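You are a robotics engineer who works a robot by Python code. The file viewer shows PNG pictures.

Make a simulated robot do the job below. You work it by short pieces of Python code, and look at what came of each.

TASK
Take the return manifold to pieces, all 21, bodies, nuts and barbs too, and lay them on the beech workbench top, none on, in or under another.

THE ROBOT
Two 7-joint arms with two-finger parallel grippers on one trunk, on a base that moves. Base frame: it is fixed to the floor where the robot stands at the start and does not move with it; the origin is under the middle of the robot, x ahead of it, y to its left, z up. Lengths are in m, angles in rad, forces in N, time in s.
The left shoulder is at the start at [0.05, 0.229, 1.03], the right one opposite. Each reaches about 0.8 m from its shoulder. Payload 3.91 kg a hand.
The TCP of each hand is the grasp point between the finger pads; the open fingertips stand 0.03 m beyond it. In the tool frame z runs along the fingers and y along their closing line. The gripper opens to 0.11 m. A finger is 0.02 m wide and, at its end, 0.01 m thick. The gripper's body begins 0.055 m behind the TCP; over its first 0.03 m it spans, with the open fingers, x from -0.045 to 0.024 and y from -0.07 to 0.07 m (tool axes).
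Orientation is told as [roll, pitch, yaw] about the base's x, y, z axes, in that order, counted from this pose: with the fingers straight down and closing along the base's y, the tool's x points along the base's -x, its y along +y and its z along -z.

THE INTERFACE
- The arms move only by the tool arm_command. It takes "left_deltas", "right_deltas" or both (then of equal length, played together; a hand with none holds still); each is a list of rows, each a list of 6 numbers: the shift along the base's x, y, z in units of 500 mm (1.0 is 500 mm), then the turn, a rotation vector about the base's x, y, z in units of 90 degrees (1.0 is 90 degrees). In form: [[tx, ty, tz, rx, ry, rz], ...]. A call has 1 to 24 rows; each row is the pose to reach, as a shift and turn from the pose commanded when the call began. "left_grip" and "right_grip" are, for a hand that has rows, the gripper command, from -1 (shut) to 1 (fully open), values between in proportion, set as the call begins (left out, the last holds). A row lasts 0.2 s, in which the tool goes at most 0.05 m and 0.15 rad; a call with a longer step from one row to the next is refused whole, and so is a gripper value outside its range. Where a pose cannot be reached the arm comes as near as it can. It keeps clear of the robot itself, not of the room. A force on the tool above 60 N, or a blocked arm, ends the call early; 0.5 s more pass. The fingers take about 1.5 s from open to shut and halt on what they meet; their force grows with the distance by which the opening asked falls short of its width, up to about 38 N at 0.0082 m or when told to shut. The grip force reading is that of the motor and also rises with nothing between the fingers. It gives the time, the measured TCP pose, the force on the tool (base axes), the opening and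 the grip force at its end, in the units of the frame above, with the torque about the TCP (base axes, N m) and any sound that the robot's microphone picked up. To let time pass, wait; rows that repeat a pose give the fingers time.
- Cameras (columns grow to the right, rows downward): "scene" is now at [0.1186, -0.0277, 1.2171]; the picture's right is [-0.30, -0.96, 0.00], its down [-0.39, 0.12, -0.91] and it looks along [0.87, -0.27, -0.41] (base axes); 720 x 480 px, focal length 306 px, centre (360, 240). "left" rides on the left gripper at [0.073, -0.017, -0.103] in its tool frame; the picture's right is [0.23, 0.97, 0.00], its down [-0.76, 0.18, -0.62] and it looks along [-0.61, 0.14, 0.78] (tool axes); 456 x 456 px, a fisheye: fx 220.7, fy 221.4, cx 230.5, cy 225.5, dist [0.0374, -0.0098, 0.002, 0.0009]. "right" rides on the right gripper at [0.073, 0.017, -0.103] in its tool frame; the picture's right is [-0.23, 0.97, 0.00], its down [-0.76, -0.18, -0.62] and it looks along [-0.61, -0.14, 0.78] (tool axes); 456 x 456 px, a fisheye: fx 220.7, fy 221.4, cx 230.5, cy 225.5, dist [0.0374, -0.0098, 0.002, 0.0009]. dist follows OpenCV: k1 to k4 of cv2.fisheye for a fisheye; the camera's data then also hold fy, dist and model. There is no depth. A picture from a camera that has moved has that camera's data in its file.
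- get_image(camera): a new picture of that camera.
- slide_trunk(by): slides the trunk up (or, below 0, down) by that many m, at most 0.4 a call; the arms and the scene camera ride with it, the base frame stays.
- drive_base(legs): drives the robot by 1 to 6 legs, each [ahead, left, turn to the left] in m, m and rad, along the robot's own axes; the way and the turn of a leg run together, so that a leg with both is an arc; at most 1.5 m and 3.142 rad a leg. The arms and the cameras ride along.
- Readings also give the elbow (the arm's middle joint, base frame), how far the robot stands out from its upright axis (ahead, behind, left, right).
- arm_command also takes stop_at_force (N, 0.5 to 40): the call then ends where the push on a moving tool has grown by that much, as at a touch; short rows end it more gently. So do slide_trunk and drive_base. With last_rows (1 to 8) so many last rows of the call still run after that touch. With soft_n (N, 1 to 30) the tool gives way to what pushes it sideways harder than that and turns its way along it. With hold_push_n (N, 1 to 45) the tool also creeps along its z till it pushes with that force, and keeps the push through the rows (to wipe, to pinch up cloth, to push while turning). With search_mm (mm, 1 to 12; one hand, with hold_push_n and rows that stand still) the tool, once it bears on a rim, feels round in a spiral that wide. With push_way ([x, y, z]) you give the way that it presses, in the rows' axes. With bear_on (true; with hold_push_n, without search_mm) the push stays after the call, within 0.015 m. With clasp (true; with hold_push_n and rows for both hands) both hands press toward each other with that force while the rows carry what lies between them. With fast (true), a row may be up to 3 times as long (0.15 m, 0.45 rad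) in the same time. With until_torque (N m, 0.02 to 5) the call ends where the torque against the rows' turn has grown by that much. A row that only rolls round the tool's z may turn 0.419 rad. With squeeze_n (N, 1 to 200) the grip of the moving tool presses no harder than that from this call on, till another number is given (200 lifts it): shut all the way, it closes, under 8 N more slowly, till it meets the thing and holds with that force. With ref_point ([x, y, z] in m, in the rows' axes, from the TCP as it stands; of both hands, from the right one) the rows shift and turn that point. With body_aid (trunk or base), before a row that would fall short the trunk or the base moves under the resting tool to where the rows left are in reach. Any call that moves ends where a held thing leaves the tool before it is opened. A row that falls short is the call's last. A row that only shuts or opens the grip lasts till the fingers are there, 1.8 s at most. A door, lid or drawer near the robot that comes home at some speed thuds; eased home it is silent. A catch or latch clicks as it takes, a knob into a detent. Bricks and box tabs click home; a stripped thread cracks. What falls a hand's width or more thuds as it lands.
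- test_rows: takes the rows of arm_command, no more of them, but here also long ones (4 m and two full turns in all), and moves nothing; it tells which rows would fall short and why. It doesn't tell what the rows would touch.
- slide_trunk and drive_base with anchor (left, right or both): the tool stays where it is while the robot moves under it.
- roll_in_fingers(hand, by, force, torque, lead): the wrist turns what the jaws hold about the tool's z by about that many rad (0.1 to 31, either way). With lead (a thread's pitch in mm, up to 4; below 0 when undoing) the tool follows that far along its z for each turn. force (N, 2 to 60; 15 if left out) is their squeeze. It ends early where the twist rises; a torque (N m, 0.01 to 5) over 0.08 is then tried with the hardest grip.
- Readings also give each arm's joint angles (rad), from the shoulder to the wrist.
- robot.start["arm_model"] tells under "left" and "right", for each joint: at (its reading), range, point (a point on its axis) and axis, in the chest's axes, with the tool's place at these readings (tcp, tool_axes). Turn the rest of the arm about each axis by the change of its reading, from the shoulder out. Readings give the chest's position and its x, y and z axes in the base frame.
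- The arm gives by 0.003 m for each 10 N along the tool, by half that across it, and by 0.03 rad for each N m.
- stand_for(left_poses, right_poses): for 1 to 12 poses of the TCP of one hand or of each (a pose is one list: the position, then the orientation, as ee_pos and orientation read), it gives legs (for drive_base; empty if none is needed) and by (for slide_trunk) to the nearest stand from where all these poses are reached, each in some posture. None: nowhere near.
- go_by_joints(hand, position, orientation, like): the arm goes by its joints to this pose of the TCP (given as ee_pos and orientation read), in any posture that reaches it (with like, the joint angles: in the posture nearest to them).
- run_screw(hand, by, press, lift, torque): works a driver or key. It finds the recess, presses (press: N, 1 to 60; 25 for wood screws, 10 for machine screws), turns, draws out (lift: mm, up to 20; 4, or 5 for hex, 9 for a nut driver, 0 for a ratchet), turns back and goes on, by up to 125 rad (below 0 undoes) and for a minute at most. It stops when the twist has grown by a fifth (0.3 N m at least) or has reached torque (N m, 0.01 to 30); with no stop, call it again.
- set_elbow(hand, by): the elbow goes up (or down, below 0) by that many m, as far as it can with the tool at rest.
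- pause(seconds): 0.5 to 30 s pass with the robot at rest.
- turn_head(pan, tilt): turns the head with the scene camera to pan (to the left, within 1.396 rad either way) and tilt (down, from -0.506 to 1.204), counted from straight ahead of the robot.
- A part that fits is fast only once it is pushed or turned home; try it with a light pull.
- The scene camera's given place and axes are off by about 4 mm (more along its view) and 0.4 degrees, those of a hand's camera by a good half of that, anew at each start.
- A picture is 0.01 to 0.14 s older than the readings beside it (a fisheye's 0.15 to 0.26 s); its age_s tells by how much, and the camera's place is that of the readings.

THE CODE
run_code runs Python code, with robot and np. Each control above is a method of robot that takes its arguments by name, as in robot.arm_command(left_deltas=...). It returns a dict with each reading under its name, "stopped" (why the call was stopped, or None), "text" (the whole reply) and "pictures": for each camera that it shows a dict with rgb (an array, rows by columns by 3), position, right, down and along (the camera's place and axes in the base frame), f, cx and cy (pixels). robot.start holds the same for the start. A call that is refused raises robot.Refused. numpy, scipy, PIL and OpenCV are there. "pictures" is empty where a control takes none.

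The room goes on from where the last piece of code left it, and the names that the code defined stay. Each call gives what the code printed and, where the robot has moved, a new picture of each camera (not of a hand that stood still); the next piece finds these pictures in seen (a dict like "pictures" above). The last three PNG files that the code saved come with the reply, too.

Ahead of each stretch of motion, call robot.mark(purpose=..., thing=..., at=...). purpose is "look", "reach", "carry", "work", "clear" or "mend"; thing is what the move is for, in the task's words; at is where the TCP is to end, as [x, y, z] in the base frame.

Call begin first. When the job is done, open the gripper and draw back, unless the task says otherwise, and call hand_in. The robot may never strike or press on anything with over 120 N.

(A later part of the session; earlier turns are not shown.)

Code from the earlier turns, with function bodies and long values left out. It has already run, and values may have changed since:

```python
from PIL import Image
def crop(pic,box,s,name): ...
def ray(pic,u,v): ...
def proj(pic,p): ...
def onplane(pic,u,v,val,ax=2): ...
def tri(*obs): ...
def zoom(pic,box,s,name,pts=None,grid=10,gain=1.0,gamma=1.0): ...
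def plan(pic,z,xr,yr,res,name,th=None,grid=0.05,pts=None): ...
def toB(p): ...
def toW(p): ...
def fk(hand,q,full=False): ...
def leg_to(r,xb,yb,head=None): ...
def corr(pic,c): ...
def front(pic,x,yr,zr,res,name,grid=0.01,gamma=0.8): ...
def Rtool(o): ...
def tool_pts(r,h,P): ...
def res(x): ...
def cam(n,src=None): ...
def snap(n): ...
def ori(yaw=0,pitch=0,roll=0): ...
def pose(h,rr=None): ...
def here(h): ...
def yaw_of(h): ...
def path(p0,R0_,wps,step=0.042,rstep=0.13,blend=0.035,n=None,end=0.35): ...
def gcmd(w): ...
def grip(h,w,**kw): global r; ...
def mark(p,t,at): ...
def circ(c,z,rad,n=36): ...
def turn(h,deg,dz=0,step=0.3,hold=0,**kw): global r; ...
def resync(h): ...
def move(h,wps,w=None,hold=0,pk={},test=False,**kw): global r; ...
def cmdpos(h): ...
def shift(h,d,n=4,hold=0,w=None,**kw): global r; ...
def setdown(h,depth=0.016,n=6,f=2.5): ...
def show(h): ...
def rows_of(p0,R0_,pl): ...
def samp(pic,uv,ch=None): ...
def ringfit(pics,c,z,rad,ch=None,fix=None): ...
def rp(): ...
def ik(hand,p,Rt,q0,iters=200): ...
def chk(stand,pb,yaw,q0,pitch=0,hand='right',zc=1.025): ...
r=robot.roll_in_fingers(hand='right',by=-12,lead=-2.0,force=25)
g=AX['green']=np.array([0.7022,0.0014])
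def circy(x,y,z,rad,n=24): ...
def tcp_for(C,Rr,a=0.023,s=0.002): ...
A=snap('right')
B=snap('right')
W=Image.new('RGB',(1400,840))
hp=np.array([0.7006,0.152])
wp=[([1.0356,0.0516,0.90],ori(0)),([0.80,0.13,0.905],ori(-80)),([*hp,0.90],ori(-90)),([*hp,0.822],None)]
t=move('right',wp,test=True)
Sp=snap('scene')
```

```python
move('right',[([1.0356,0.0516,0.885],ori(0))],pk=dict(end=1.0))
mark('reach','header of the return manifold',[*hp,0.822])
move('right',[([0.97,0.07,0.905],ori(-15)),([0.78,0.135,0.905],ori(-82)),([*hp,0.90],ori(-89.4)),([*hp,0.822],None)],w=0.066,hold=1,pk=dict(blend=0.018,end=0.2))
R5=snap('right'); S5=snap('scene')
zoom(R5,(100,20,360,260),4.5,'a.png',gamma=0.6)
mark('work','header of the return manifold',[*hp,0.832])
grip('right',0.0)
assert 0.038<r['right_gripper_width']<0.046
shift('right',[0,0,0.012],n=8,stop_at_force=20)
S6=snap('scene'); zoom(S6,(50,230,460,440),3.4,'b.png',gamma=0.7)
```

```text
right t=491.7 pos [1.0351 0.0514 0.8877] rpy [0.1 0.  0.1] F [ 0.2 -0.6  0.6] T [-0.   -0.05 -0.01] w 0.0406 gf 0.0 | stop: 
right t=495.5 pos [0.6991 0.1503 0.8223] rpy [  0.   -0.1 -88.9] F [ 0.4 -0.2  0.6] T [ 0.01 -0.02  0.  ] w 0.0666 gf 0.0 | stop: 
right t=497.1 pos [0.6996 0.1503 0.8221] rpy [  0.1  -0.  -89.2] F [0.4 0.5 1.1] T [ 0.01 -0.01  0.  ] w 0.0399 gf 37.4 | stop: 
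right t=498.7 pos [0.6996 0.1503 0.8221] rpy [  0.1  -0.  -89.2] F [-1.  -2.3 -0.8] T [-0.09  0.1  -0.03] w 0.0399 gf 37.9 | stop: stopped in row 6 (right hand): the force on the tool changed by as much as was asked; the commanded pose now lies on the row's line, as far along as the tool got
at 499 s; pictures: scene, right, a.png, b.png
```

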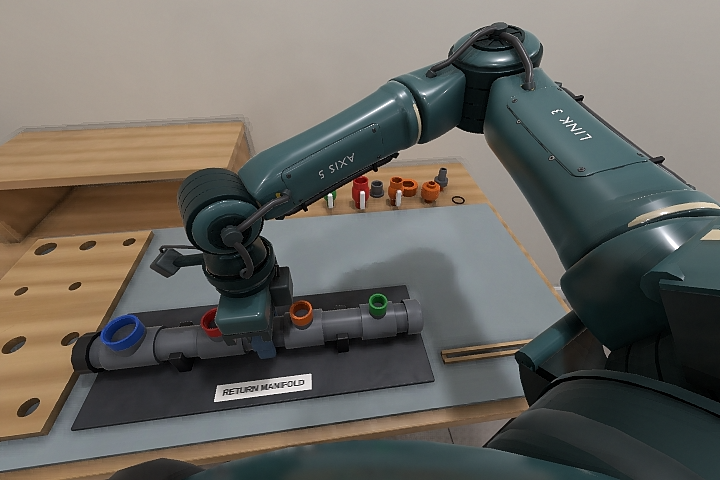

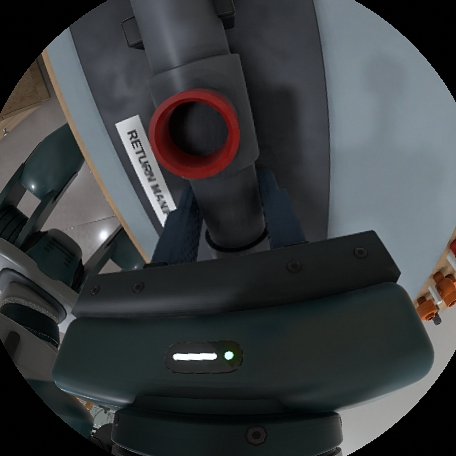

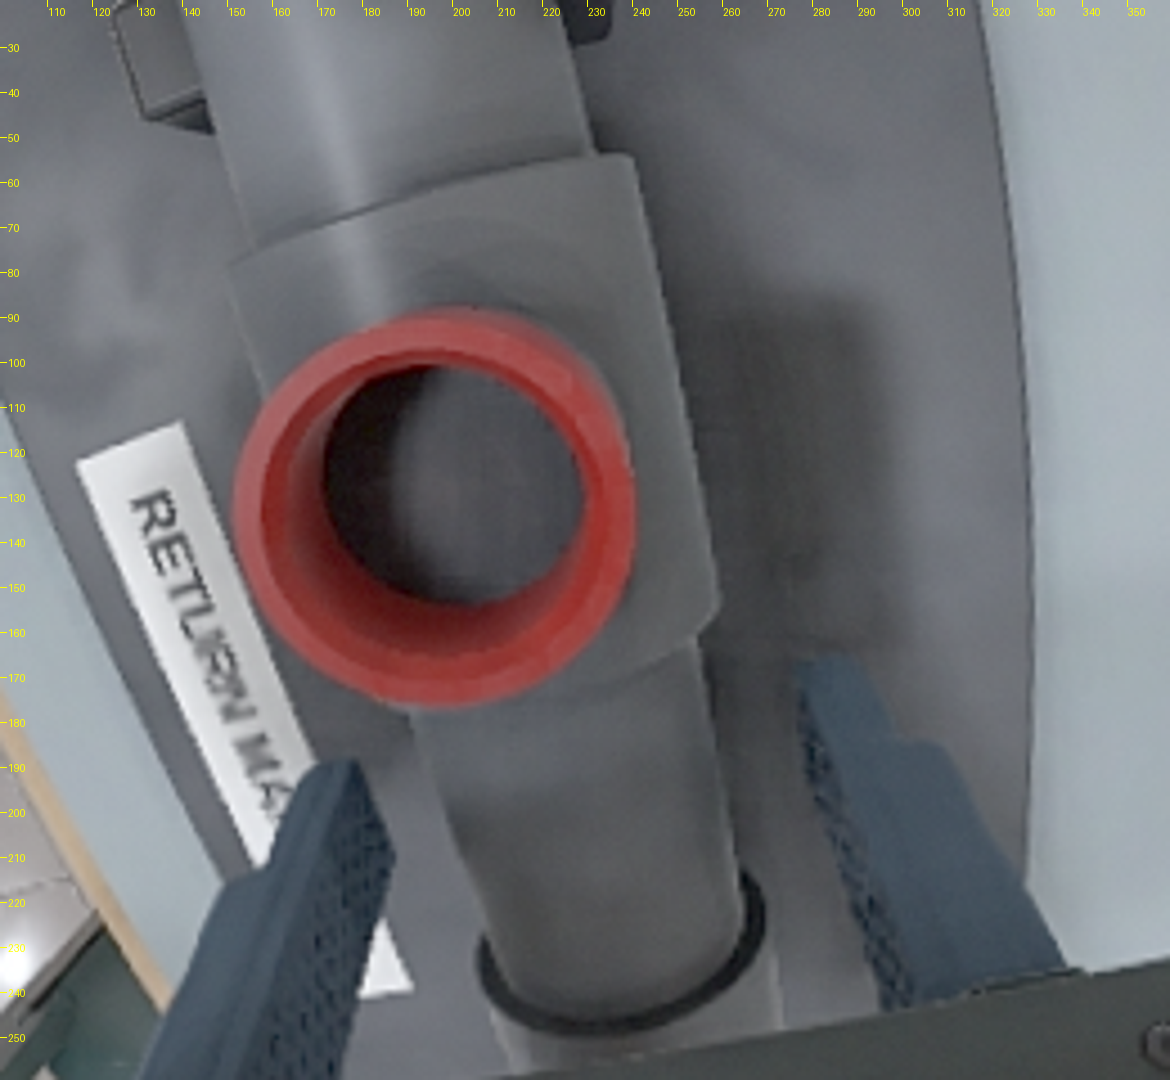

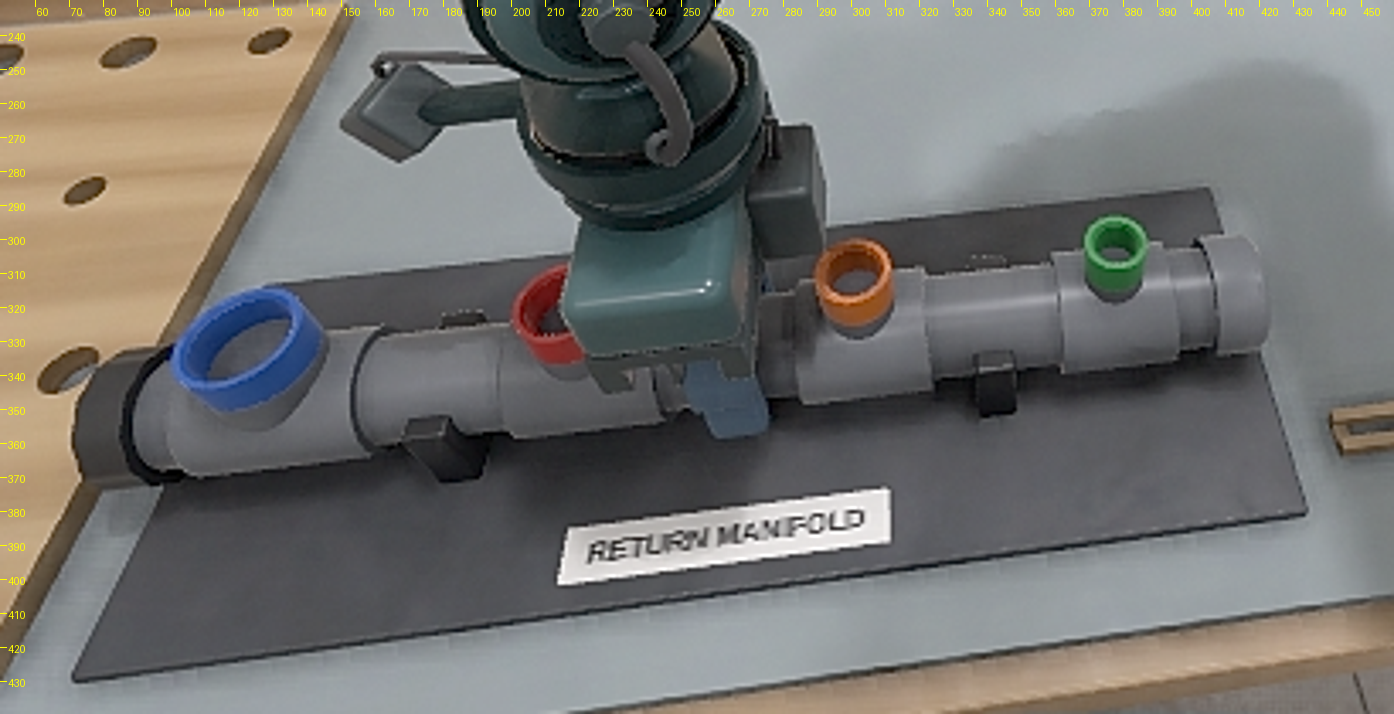

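```python
mark('clear','header of the return manifold',[0.74,0.10,1.05])
grip('right',0.07)
move('right',[([0.70,0.151,0.92],None),([0.76,0.06,1.06],ori(-30))],w=0.11,pk=dict(blend=0.04))
Sp,Rp,Lp=snap('scene'),snap('right'),snap('left')
zoom(Sp,(270,140,490,230),6.3,'a.png',gamma=0.75)
zoom(Lp,(0,160,140,280),9,'b.png',gamma=0.7)
plan(Rp,0.762,(0.55,1.25),(-0.4,0.9),0.001,'c.png')
```

```text
right t=499.9 pos [0.7013 0.153  0.8207] rpy [  0.1  -0.  -89.2] F [ 0.1  0.  -0.3] T [-0.    0.01  0.01] w 0.0697 gf 0.0 | stop: 
right t=502.8 pos [0.7611 0.061  1.0585] rpy [  0.1   0.3 -29.9] F [ 1.  -0.5 -0.1] T [ 0.    0.   -0.01] w 0.1096 gf 0.1 | stop:
at 503 s; pictures: scene, right, a.png, b.png, c.png
```

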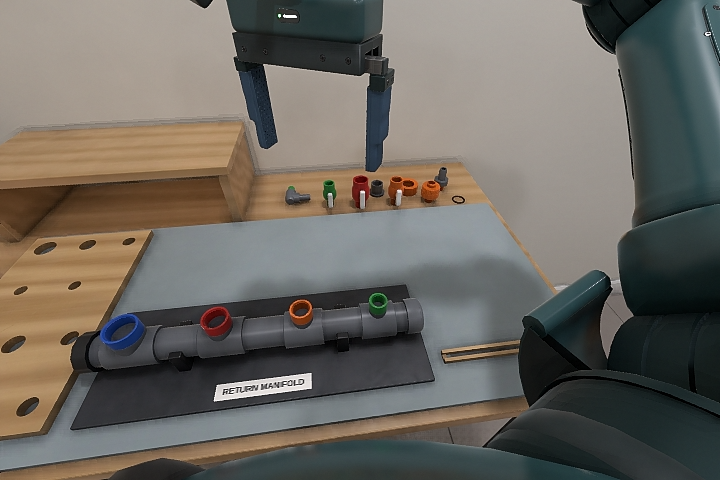

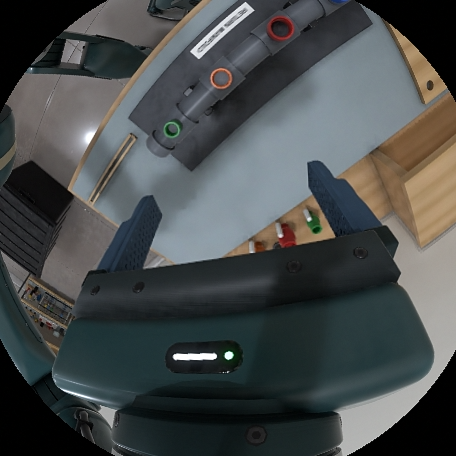

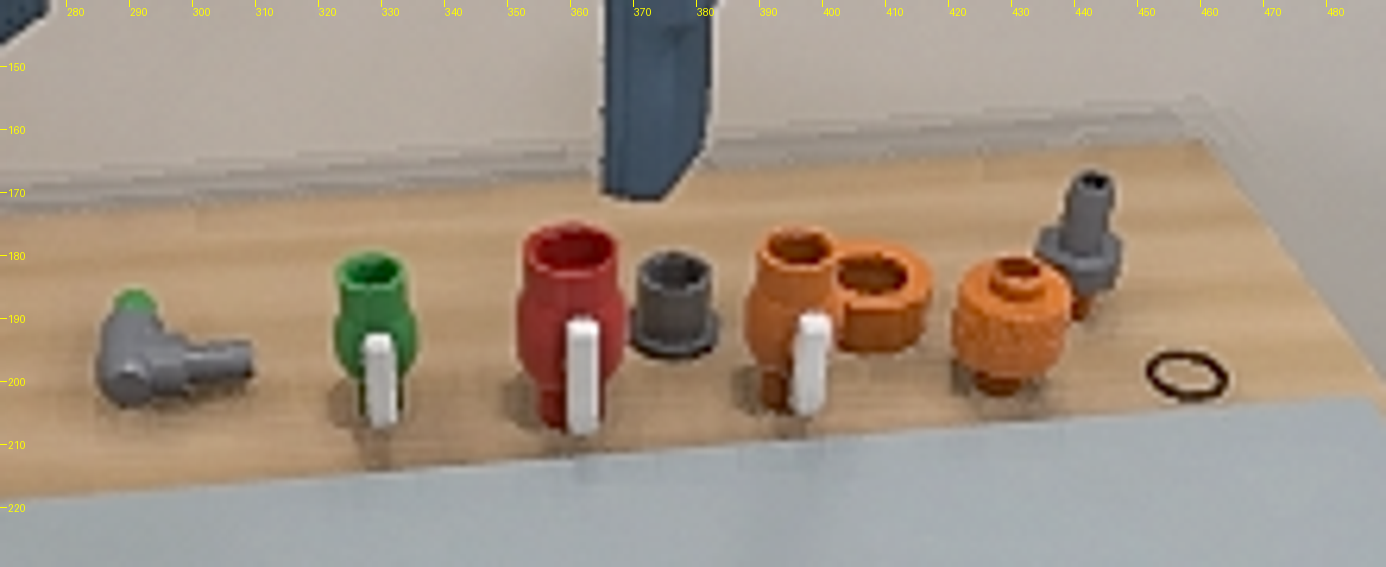

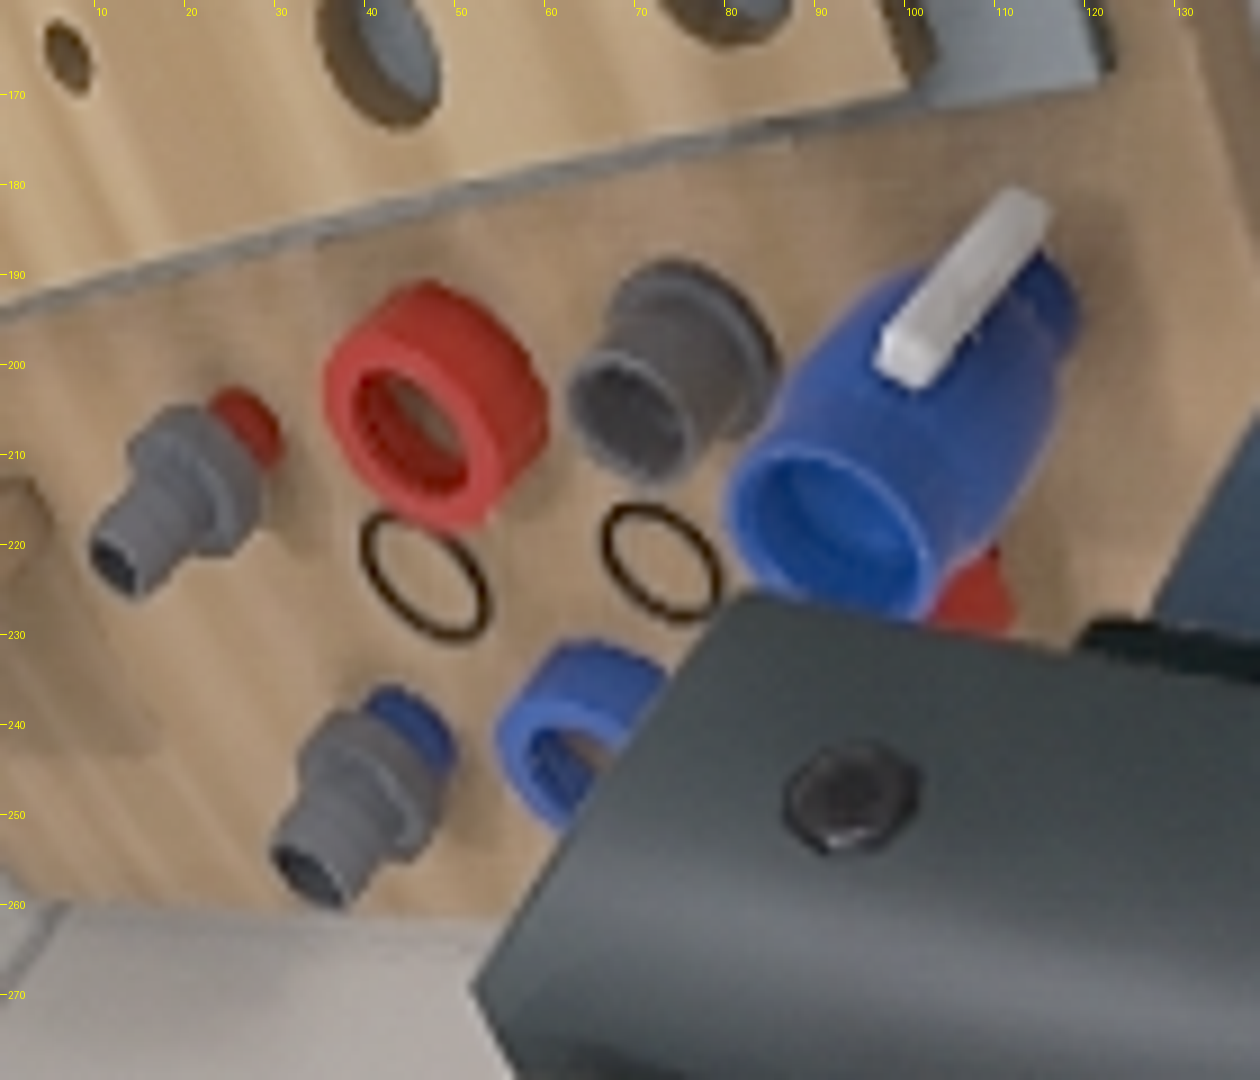

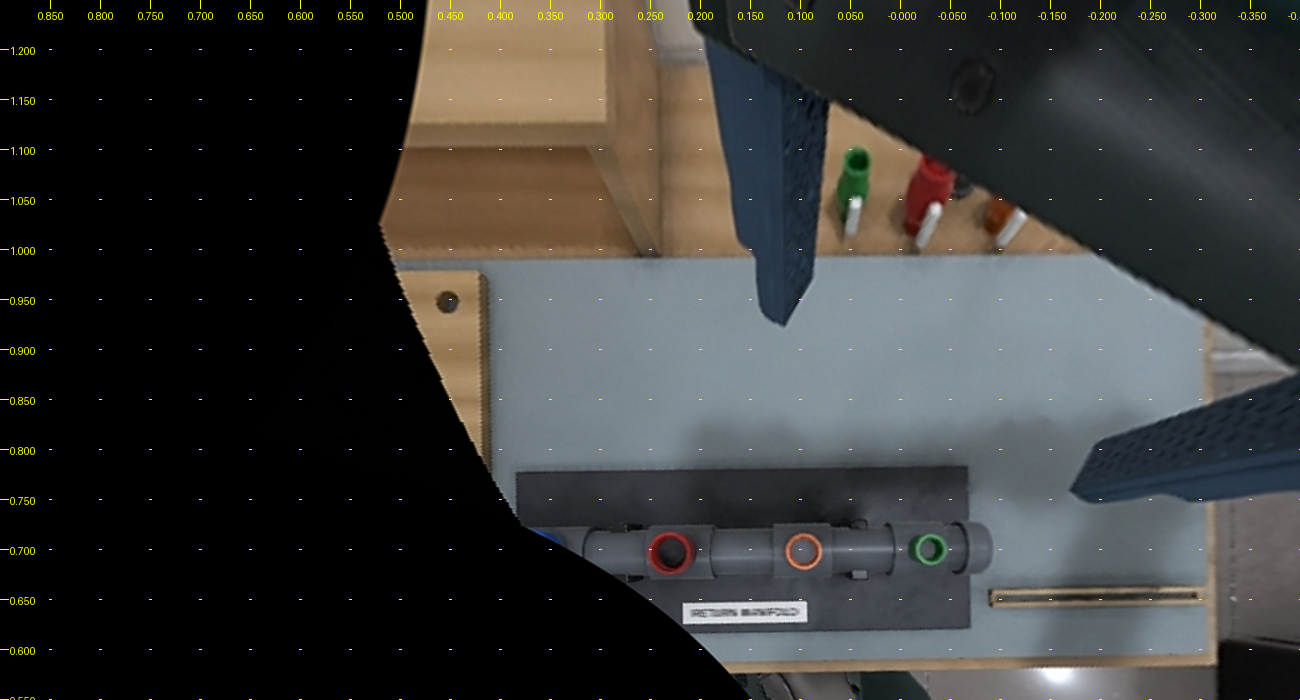

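Request:
hand_in()

```text
Handed in.
```

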